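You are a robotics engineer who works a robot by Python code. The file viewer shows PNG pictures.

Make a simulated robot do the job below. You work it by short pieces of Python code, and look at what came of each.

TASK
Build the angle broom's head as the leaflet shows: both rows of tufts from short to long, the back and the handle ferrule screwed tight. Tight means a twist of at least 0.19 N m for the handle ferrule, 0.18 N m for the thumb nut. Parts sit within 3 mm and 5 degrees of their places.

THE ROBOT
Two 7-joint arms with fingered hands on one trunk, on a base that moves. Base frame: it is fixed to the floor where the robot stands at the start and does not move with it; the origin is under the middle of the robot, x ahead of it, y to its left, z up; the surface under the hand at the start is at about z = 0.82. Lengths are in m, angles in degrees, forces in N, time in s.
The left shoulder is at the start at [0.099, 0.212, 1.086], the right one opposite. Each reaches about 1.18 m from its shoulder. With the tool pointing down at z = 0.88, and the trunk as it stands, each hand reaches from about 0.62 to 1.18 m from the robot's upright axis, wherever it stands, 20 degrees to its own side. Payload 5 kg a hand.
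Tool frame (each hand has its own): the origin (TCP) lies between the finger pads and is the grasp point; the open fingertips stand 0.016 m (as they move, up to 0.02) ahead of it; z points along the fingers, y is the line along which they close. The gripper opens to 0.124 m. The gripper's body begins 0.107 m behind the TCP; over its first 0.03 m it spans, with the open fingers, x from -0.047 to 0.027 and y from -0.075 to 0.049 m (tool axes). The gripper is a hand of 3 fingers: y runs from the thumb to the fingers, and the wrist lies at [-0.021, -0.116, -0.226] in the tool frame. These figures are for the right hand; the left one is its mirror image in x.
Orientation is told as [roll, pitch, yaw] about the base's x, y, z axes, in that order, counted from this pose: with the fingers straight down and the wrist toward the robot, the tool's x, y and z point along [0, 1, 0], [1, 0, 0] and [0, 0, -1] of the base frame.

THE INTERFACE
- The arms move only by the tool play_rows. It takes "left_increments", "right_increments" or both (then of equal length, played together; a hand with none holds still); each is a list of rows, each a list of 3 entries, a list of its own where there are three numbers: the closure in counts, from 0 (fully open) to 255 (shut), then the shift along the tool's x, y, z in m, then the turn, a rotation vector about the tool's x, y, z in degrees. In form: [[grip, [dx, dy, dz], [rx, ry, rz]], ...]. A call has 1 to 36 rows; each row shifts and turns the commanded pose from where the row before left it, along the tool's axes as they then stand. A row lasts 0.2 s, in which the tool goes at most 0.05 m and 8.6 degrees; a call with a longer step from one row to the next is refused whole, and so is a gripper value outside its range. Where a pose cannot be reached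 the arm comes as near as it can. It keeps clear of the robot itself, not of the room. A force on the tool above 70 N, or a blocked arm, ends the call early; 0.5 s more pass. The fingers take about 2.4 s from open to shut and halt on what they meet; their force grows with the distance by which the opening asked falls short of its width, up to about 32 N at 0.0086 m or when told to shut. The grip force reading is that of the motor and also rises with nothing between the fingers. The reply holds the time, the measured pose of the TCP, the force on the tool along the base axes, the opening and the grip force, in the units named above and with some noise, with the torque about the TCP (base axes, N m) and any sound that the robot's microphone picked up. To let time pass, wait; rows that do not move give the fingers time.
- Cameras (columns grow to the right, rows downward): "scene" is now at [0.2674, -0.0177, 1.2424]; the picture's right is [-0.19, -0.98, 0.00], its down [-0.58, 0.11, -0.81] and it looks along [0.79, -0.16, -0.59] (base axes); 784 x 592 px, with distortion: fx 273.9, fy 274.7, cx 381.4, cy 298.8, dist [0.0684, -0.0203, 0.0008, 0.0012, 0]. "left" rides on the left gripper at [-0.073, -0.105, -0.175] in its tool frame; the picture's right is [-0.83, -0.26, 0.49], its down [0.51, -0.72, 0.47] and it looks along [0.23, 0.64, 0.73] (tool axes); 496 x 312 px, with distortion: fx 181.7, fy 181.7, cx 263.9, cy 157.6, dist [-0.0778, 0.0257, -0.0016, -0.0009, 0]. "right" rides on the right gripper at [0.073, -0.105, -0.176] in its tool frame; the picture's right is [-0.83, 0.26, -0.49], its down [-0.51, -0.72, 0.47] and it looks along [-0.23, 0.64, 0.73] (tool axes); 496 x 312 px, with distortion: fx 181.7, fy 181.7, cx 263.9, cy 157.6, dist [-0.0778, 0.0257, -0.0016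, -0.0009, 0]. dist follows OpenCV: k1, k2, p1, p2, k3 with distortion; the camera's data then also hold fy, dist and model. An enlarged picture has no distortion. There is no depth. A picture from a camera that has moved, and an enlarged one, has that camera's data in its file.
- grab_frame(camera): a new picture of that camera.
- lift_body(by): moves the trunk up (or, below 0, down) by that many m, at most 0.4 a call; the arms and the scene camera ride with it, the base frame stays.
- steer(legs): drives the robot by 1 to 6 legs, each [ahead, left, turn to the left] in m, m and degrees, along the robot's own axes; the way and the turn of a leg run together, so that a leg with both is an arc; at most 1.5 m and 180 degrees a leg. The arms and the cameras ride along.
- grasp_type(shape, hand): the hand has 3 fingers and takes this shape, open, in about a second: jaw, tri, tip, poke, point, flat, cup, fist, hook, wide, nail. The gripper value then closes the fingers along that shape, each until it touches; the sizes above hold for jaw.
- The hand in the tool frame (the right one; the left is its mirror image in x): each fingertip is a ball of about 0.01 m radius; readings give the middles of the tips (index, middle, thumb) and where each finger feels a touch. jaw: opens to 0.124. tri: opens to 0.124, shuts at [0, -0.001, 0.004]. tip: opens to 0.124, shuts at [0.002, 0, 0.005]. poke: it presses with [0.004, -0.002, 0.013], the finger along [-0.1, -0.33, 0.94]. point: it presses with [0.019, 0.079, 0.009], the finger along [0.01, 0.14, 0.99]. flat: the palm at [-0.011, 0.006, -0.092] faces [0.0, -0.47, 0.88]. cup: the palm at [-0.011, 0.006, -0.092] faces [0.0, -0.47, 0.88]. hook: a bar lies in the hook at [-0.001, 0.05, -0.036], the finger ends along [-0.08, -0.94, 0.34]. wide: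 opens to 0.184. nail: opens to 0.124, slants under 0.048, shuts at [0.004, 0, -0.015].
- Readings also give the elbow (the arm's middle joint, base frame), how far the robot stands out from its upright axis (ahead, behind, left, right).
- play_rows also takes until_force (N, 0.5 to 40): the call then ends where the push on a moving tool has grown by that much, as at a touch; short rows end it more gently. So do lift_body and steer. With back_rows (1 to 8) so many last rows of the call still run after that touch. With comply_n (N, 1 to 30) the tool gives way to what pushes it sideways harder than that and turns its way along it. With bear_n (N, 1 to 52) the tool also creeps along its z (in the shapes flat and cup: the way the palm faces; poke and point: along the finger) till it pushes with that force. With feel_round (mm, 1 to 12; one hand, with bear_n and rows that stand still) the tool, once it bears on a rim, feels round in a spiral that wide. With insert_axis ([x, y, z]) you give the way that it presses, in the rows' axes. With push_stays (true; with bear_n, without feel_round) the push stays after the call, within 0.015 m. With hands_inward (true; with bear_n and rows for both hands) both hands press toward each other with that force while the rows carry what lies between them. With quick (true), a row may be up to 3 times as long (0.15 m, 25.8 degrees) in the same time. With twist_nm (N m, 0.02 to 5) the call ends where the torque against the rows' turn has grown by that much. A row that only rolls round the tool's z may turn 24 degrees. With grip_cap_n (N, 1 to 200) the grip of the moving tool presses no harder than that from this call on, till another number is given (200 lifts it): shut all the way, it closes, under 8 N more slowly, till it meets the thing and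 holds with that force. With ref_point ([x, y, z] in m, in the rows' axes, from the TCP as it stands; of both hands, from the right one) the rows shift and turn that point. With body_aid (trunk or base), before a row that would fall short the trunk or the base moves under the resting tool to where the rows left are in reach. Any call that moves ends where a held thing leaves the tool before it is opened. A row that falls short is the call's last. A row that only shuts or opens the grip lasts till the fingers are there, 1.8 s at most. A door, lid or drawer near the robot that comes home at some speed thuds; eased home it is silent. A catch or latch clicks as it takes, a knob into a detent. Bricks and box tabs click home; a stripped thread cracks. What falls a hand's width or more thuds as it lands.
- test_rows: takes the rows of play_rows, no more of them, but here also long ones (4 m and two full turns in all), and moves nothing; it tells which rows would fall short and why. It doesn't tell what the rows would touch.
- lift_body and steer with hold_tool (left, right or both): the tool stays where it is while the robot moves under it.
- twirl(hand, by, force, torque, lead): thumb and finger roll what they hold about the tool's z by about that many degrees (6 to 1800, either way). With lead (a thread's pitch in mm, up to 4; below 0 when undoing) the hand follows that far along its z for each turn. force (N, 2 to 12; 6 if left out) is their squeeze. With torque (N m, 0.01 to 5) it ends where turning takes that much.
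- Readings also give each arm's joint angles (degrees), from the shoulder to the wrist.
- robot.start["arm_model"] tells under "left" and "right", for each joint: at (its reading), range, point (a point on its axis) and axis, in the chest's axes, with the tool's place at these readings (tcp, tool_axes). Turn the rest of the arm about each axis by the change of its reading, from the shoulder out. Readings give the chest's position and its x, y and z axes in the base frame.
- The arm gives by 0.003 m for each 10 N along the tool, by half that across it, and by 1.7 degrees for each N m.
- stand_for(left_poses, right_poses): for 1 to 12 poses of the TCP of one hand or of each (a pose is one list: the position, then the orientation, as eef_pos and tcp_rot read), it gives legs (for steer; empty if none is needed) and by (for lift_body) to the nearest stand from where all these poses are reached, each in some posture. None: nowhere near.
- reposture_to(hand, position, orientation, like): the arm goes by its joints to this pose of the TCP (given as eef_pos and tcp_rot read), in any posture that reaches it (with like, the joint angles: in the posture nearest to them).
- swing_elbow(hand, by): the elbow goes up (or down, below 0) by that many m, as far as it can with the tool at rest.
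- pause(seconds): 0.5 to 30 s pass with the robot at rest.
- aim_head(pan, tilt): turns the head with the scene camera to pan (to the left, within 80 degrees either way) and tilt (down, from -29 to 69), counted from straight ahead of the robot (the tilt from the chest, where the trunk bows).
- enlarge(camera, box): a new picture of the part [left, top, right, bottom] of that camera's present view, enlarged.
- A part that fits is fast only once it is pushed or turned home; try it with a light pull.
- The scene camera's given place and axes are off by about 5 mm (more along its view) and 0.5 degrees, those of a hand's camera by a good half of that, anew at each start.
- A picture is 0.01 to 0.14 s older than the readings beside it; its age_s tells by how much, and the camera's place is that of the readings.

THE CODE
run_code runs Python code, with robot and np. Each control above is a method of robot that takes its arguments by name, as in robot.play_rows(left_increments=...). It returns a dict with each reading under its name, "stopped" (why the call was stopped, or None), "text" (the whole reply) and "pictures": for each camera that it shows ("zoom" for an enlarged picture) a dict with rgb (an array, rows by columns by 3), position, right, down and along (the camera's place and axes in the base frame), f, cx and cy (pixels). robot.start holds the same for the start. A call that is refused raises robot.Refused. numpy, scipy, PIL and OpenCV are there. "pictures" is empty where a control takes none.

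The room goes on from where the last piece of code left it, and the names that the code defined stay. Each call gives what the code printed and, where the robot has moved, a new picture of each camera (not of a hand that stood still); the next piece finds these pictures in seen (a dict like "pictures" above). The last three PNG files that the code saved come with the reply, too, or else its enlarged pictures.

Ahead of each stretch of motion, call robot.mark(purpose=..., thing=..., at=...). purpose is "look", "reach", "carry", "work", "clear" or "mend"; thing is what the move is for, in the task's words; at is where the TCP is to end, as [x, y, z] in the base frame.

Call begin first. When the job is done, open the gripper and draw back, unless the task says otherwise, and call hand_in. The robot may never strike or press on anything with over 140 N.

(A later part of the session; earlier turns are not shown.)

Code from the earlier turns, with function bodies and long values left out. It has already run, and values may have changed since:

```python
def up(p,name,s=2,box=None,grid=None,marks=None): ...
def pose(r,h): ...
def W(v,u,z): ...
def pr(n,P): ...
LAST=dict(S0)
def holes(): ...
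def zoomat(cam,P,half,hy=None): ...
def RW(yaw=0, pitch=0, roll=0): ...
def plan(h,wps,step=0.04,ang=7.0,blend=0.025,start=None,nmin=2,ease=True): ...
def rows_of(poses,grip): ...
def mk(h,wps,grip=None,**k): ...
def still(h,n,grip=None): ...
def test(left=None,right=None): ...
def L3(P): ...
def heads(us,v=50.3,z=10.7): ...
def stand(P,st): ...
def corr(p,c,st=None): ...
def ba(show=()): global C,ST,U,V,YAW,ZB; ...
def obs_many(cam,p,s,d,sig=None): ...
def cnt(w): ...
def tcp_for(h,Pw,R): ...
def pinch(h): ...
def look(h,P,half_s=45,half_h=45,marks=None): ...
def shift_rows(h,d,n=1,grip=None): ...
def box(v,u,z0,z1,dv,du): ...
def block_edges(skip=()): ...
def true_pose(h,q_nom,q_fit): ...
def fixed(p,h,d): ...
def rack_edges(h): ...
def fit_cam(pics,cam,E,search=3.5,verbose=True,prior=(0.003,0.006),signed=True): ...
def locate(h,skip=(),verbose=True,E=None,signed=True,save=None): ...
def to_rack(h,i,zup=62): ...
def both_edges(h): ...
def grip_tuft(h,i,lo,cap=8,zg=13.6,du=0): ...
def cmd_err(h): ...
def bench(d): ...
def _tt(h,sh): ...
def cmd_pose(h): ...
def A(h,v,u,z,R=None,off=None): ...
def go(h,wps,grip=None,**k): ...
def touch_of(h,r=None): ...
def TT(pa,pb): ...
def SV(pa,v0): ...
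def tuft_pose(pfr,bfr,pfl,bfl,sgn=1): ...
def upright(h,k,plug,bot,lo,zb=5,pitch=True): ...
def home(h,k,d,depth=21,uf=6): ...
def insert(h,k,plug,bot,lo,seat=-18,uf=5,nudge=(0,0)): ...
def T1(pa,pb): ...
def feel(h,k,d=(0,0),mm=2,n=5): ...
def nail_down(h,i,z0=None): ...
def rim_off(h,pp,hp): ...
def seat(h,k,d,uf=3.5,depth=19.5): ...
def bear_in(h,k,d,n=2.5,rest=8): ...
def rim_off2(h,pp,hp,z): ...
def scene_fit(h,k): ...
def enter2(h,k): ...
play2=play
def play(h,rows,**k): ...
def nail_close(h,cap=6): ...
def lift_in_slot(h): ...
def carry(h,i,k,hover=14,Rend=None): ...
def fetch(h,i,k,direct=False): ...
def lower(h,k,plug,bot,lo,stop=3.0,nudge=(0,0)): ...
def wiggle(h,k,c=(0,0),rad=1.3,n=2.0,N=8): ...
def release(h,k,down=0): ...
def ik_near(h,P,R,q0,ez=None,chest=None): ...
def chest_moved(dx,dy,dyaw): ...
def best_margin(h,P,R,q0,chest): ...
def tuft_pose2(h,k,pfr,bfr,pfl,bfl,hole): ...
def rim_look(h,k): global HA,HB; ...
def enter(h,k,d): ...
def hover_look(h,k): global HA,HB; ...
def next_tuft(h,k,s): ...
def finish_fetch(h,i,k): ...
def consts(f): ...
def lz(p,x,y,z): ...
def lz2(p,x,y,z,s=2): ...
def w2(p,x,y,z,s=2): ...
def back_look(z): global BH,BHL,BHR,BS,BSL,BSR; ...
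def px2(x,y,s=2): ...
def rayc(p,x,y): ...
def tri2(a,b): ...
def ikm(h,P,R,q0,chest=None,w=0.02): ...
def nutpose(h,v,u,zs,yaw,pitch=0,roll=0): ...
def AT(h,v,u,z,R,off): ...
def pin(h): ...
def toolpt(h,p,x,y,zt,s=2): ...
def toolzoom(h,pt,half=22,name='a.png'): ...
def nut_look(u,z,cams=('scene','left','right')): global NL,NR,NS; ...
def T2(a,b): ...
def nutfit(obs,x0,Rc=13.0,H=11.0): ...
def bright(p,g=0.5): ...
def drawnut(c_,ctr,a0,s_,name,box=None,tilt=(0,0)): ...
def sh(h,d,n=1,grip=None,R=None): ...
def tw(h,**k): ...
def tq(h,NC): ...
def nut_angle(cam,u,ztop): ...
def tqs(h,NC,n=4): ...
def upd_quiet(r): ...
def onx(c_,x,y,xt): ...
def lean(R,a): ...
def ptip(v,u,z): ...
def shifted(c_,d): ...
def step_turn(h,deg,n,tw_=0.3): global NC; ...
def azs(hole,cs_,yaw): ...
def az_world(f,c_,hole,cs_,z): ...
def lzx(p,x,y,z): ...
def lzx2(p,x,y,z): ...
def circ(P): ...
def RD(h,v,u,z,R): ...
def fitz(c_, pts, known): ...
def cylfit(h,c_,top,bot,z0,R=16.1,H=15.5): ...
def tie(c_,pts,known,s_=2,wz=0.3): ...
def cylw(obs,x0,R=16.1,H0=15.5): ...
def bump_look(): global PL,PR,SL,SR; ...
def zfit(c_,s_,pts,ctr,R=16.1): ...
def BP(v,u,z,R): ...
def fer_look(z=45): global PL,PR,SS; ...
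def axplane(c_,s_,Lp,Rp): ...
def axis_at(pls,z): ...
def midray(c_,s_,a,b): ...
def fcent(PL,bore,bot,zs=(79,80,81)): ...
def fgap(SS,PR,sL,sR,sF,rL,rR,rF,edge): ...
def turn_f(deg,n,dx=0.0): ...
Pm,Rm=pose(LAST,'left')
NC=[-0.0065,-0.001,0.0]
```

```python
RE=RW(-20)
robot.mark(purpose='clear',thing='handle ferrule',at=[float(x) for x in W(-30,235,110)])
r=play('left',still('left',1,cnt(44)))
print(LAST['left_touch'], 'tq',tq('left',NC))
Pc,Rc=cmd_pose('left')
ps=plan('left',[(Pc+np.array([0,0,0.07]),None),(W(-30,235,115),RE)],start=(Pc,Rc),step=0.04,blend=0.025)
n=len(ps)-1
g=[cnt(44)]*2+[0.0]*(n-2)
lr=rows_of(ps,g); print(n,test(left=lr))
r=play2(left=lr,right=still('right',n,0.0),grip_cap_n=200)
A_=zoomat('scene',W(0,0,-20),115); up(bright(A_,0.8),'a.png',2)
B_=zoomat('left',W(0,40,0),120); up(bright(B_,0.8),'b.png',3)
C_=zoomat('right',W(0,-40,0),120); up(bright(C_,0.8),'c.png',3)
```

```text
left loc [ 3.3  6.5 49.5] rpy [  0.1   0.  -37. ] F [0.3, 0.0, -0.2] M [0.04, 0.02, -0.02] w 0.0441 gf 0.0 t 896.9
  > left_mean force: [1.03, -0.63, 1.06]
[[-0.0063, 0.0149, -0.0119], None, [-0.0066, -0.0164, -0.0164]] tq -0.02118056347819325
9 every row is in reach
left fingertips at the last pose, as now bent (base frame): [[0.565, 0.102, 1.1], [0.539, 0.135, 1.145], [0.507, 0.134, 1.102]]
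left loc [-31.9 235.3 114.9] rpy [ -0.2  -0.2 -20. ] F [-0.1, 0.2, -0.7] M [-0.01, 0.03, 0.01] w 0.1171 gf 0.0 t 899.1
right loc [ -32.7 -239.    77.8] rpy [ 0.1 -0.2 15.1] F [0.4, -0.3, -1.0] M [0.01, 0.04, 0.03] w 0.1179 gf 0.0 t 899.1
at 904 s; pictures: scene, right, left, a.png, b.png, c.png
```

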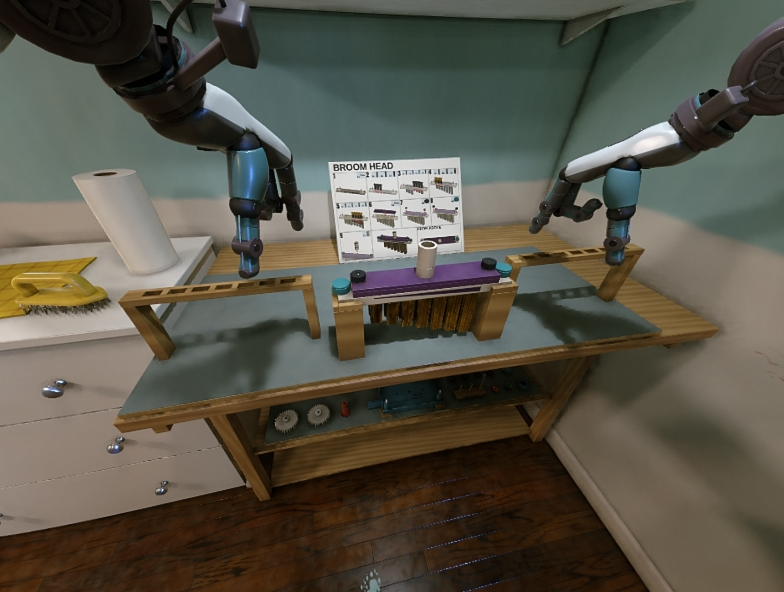

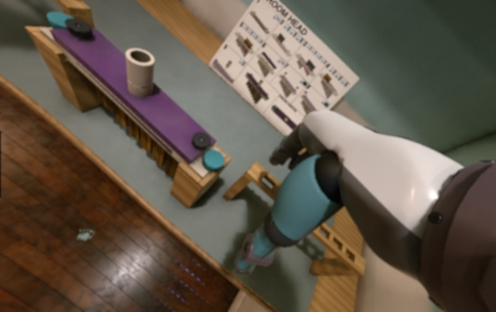

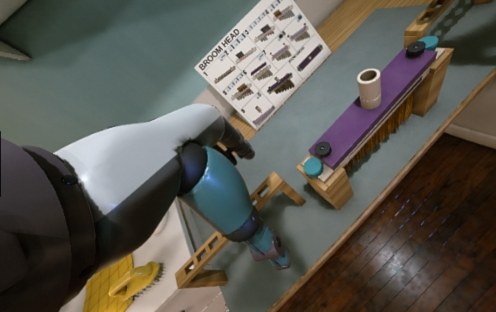

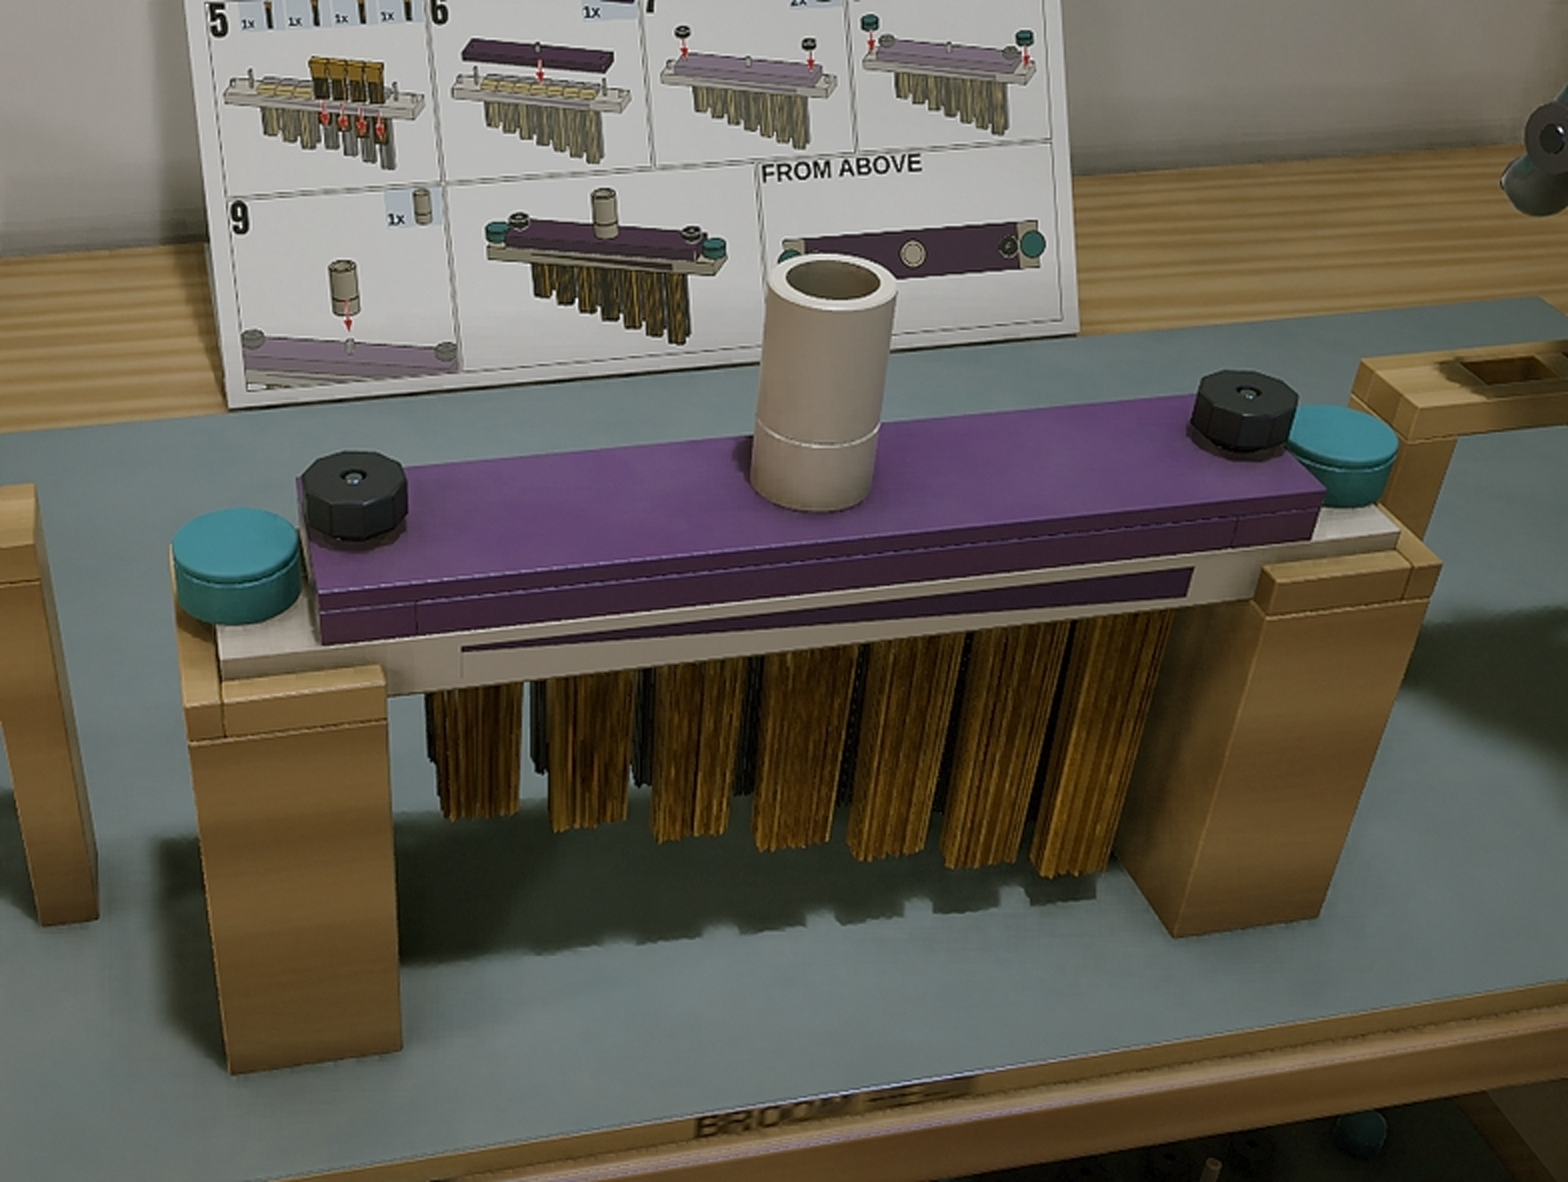

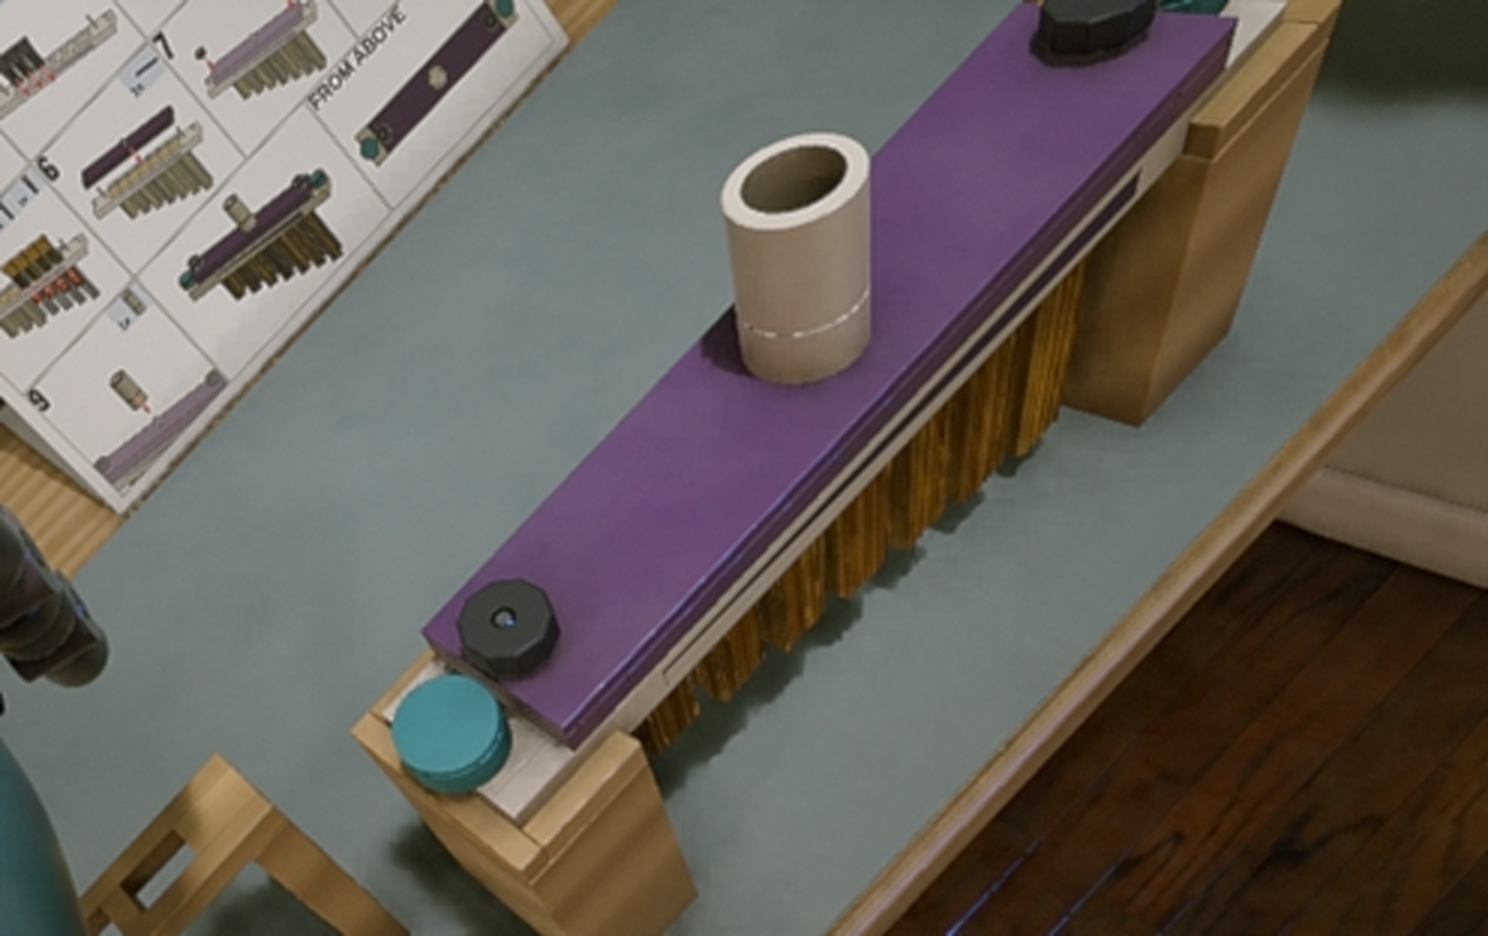

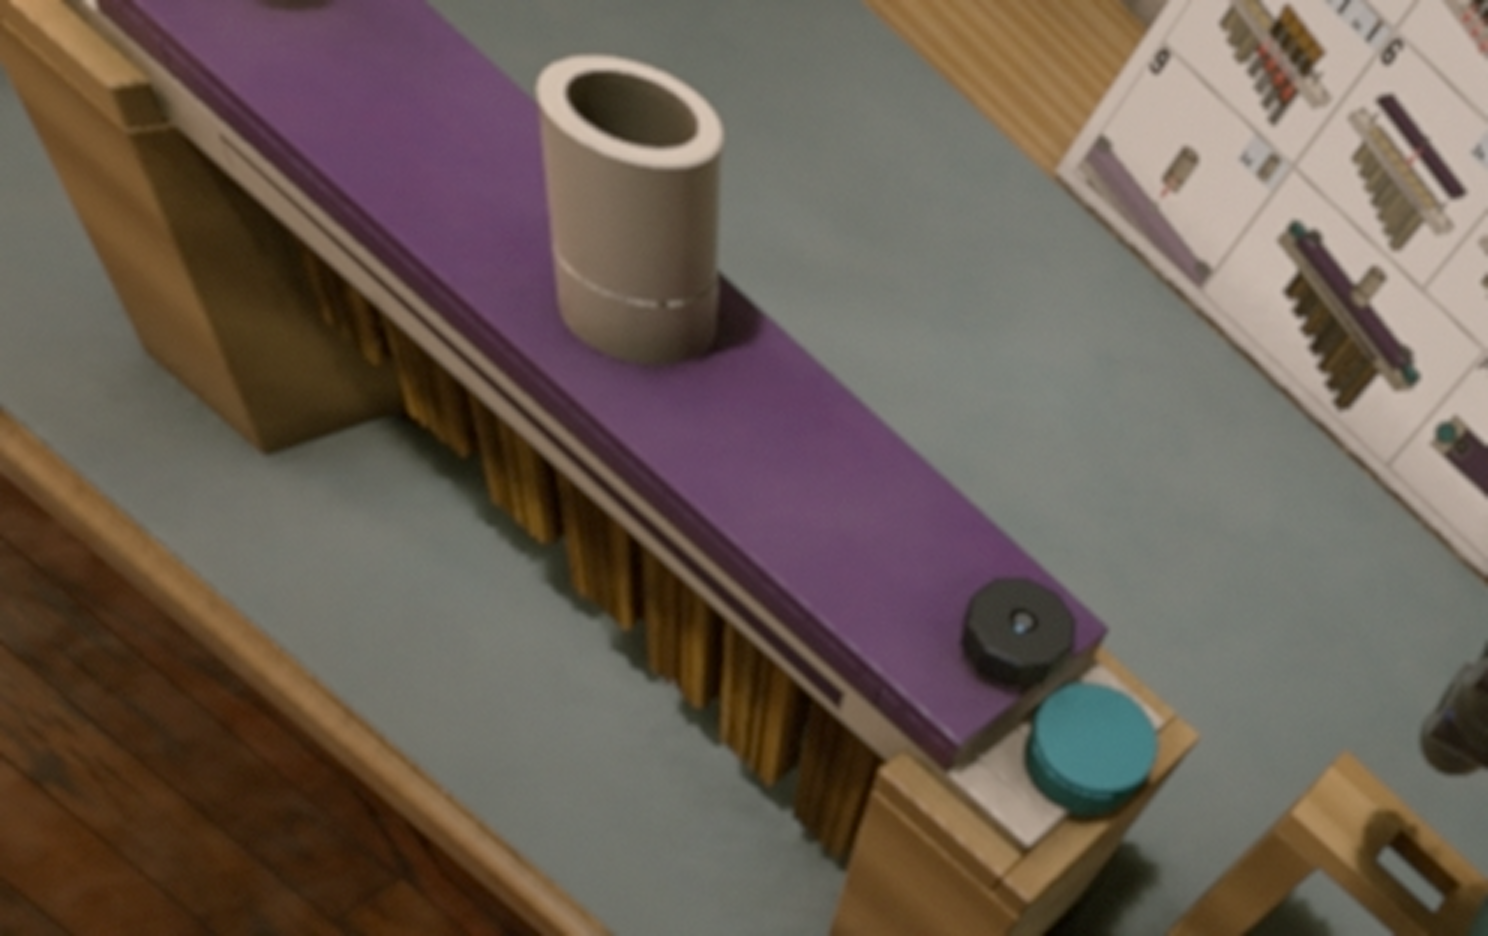

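```python
from PIL import Image
ims=[]
for P,hf in ((W(0,138,15),26),(W(0,0,35),30),(W(0,-138,15),24),(W(0,0,-70),75)):
    p=zoomat('scene',P,hf); ims.append(Image.fromarray(bright(p,0.7)['rgb'] if isinstance(bright(p,0.7),dict) else bright(p,0.7)))
w,h=ims[0].size; im=Image.new('RGB',(2*w,2*h))
for i,a_ in enumerate(ims): im.paste(a_.resize((w,h)),((i%2)*w,(i//2)*h))
im.save('a.png')
G=zoomat('scene',W(400,0,-50),75); up(G,'b.png',2)
```

```text
at 913 s; pictures: a.png, b.png
```

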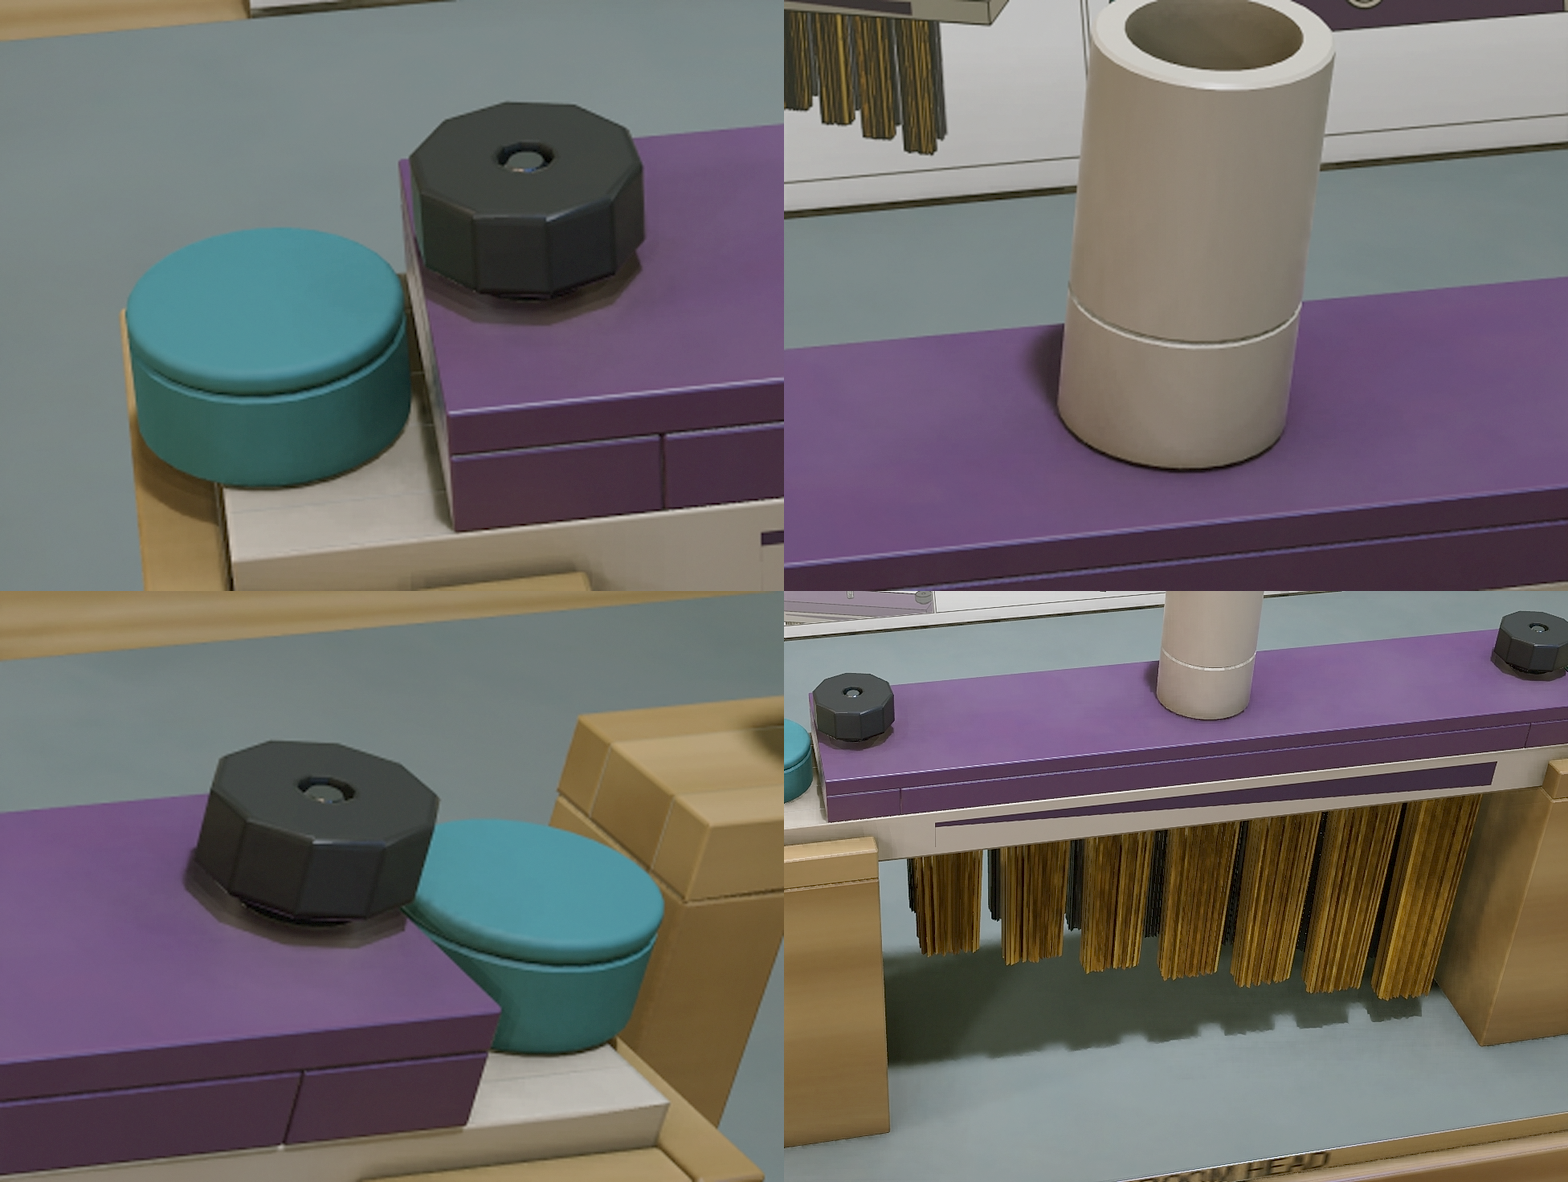

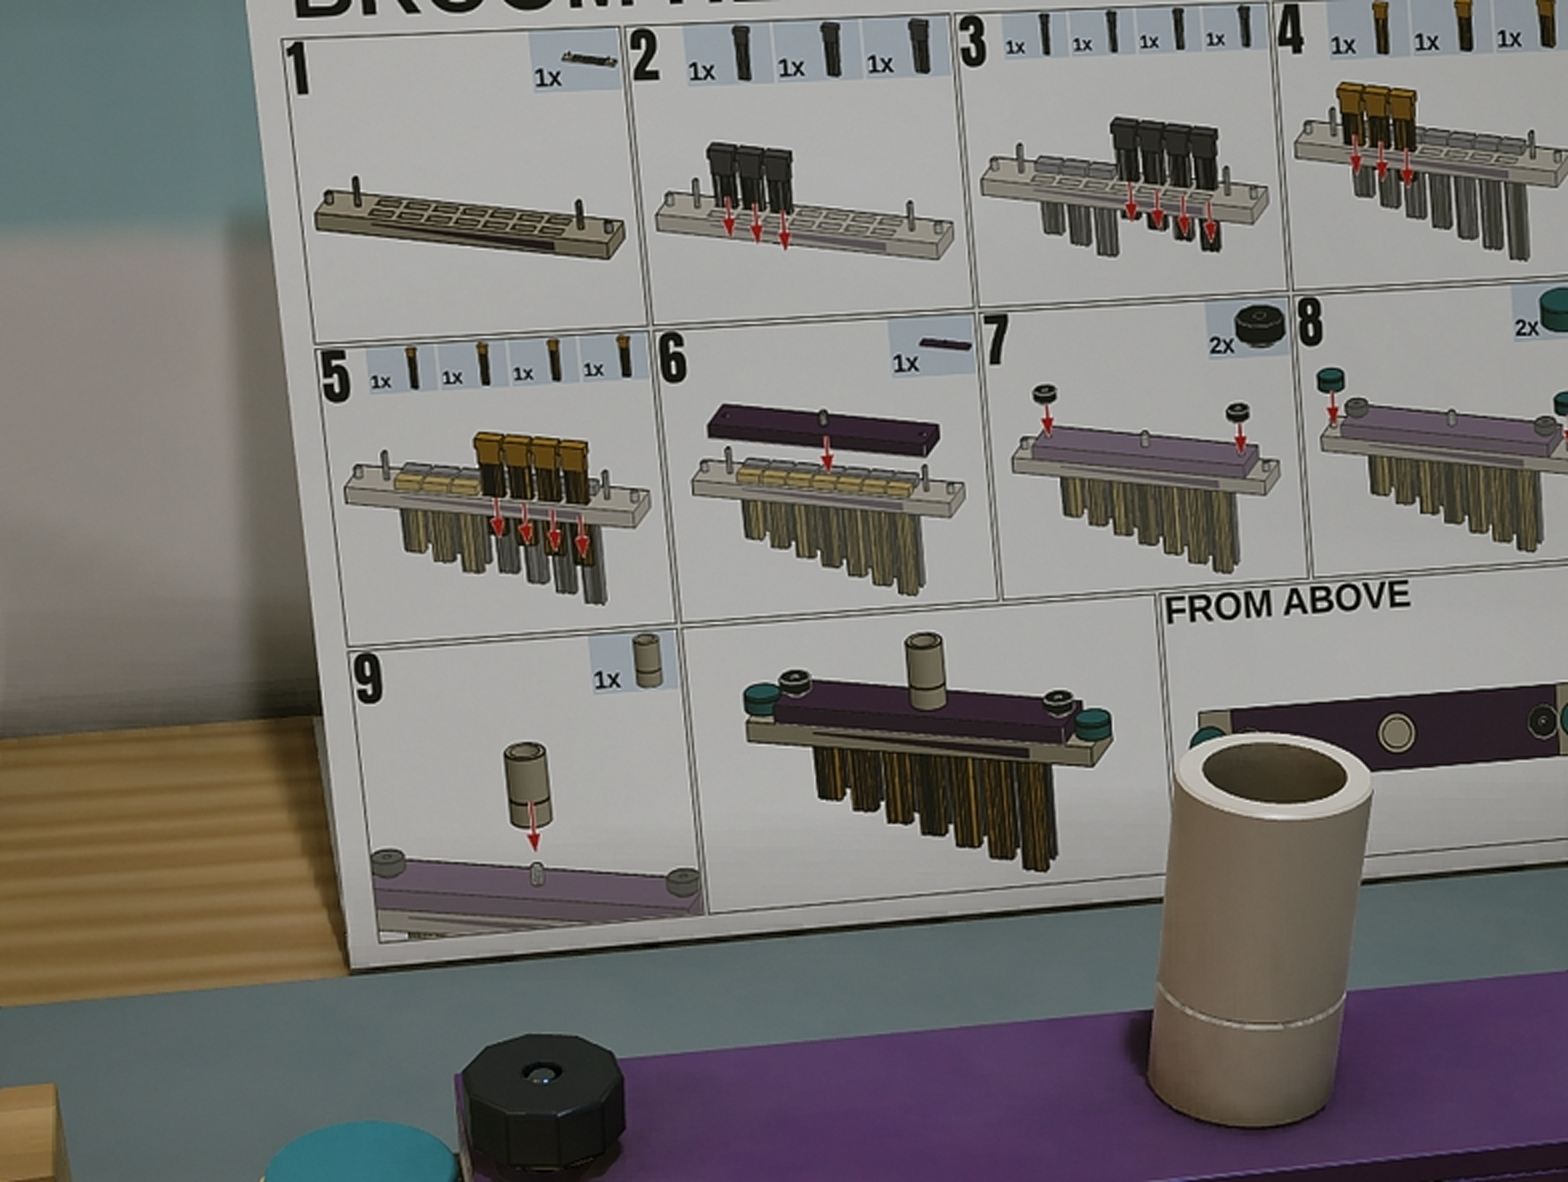

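Request:
hand_in()

```text
Handed in.
```

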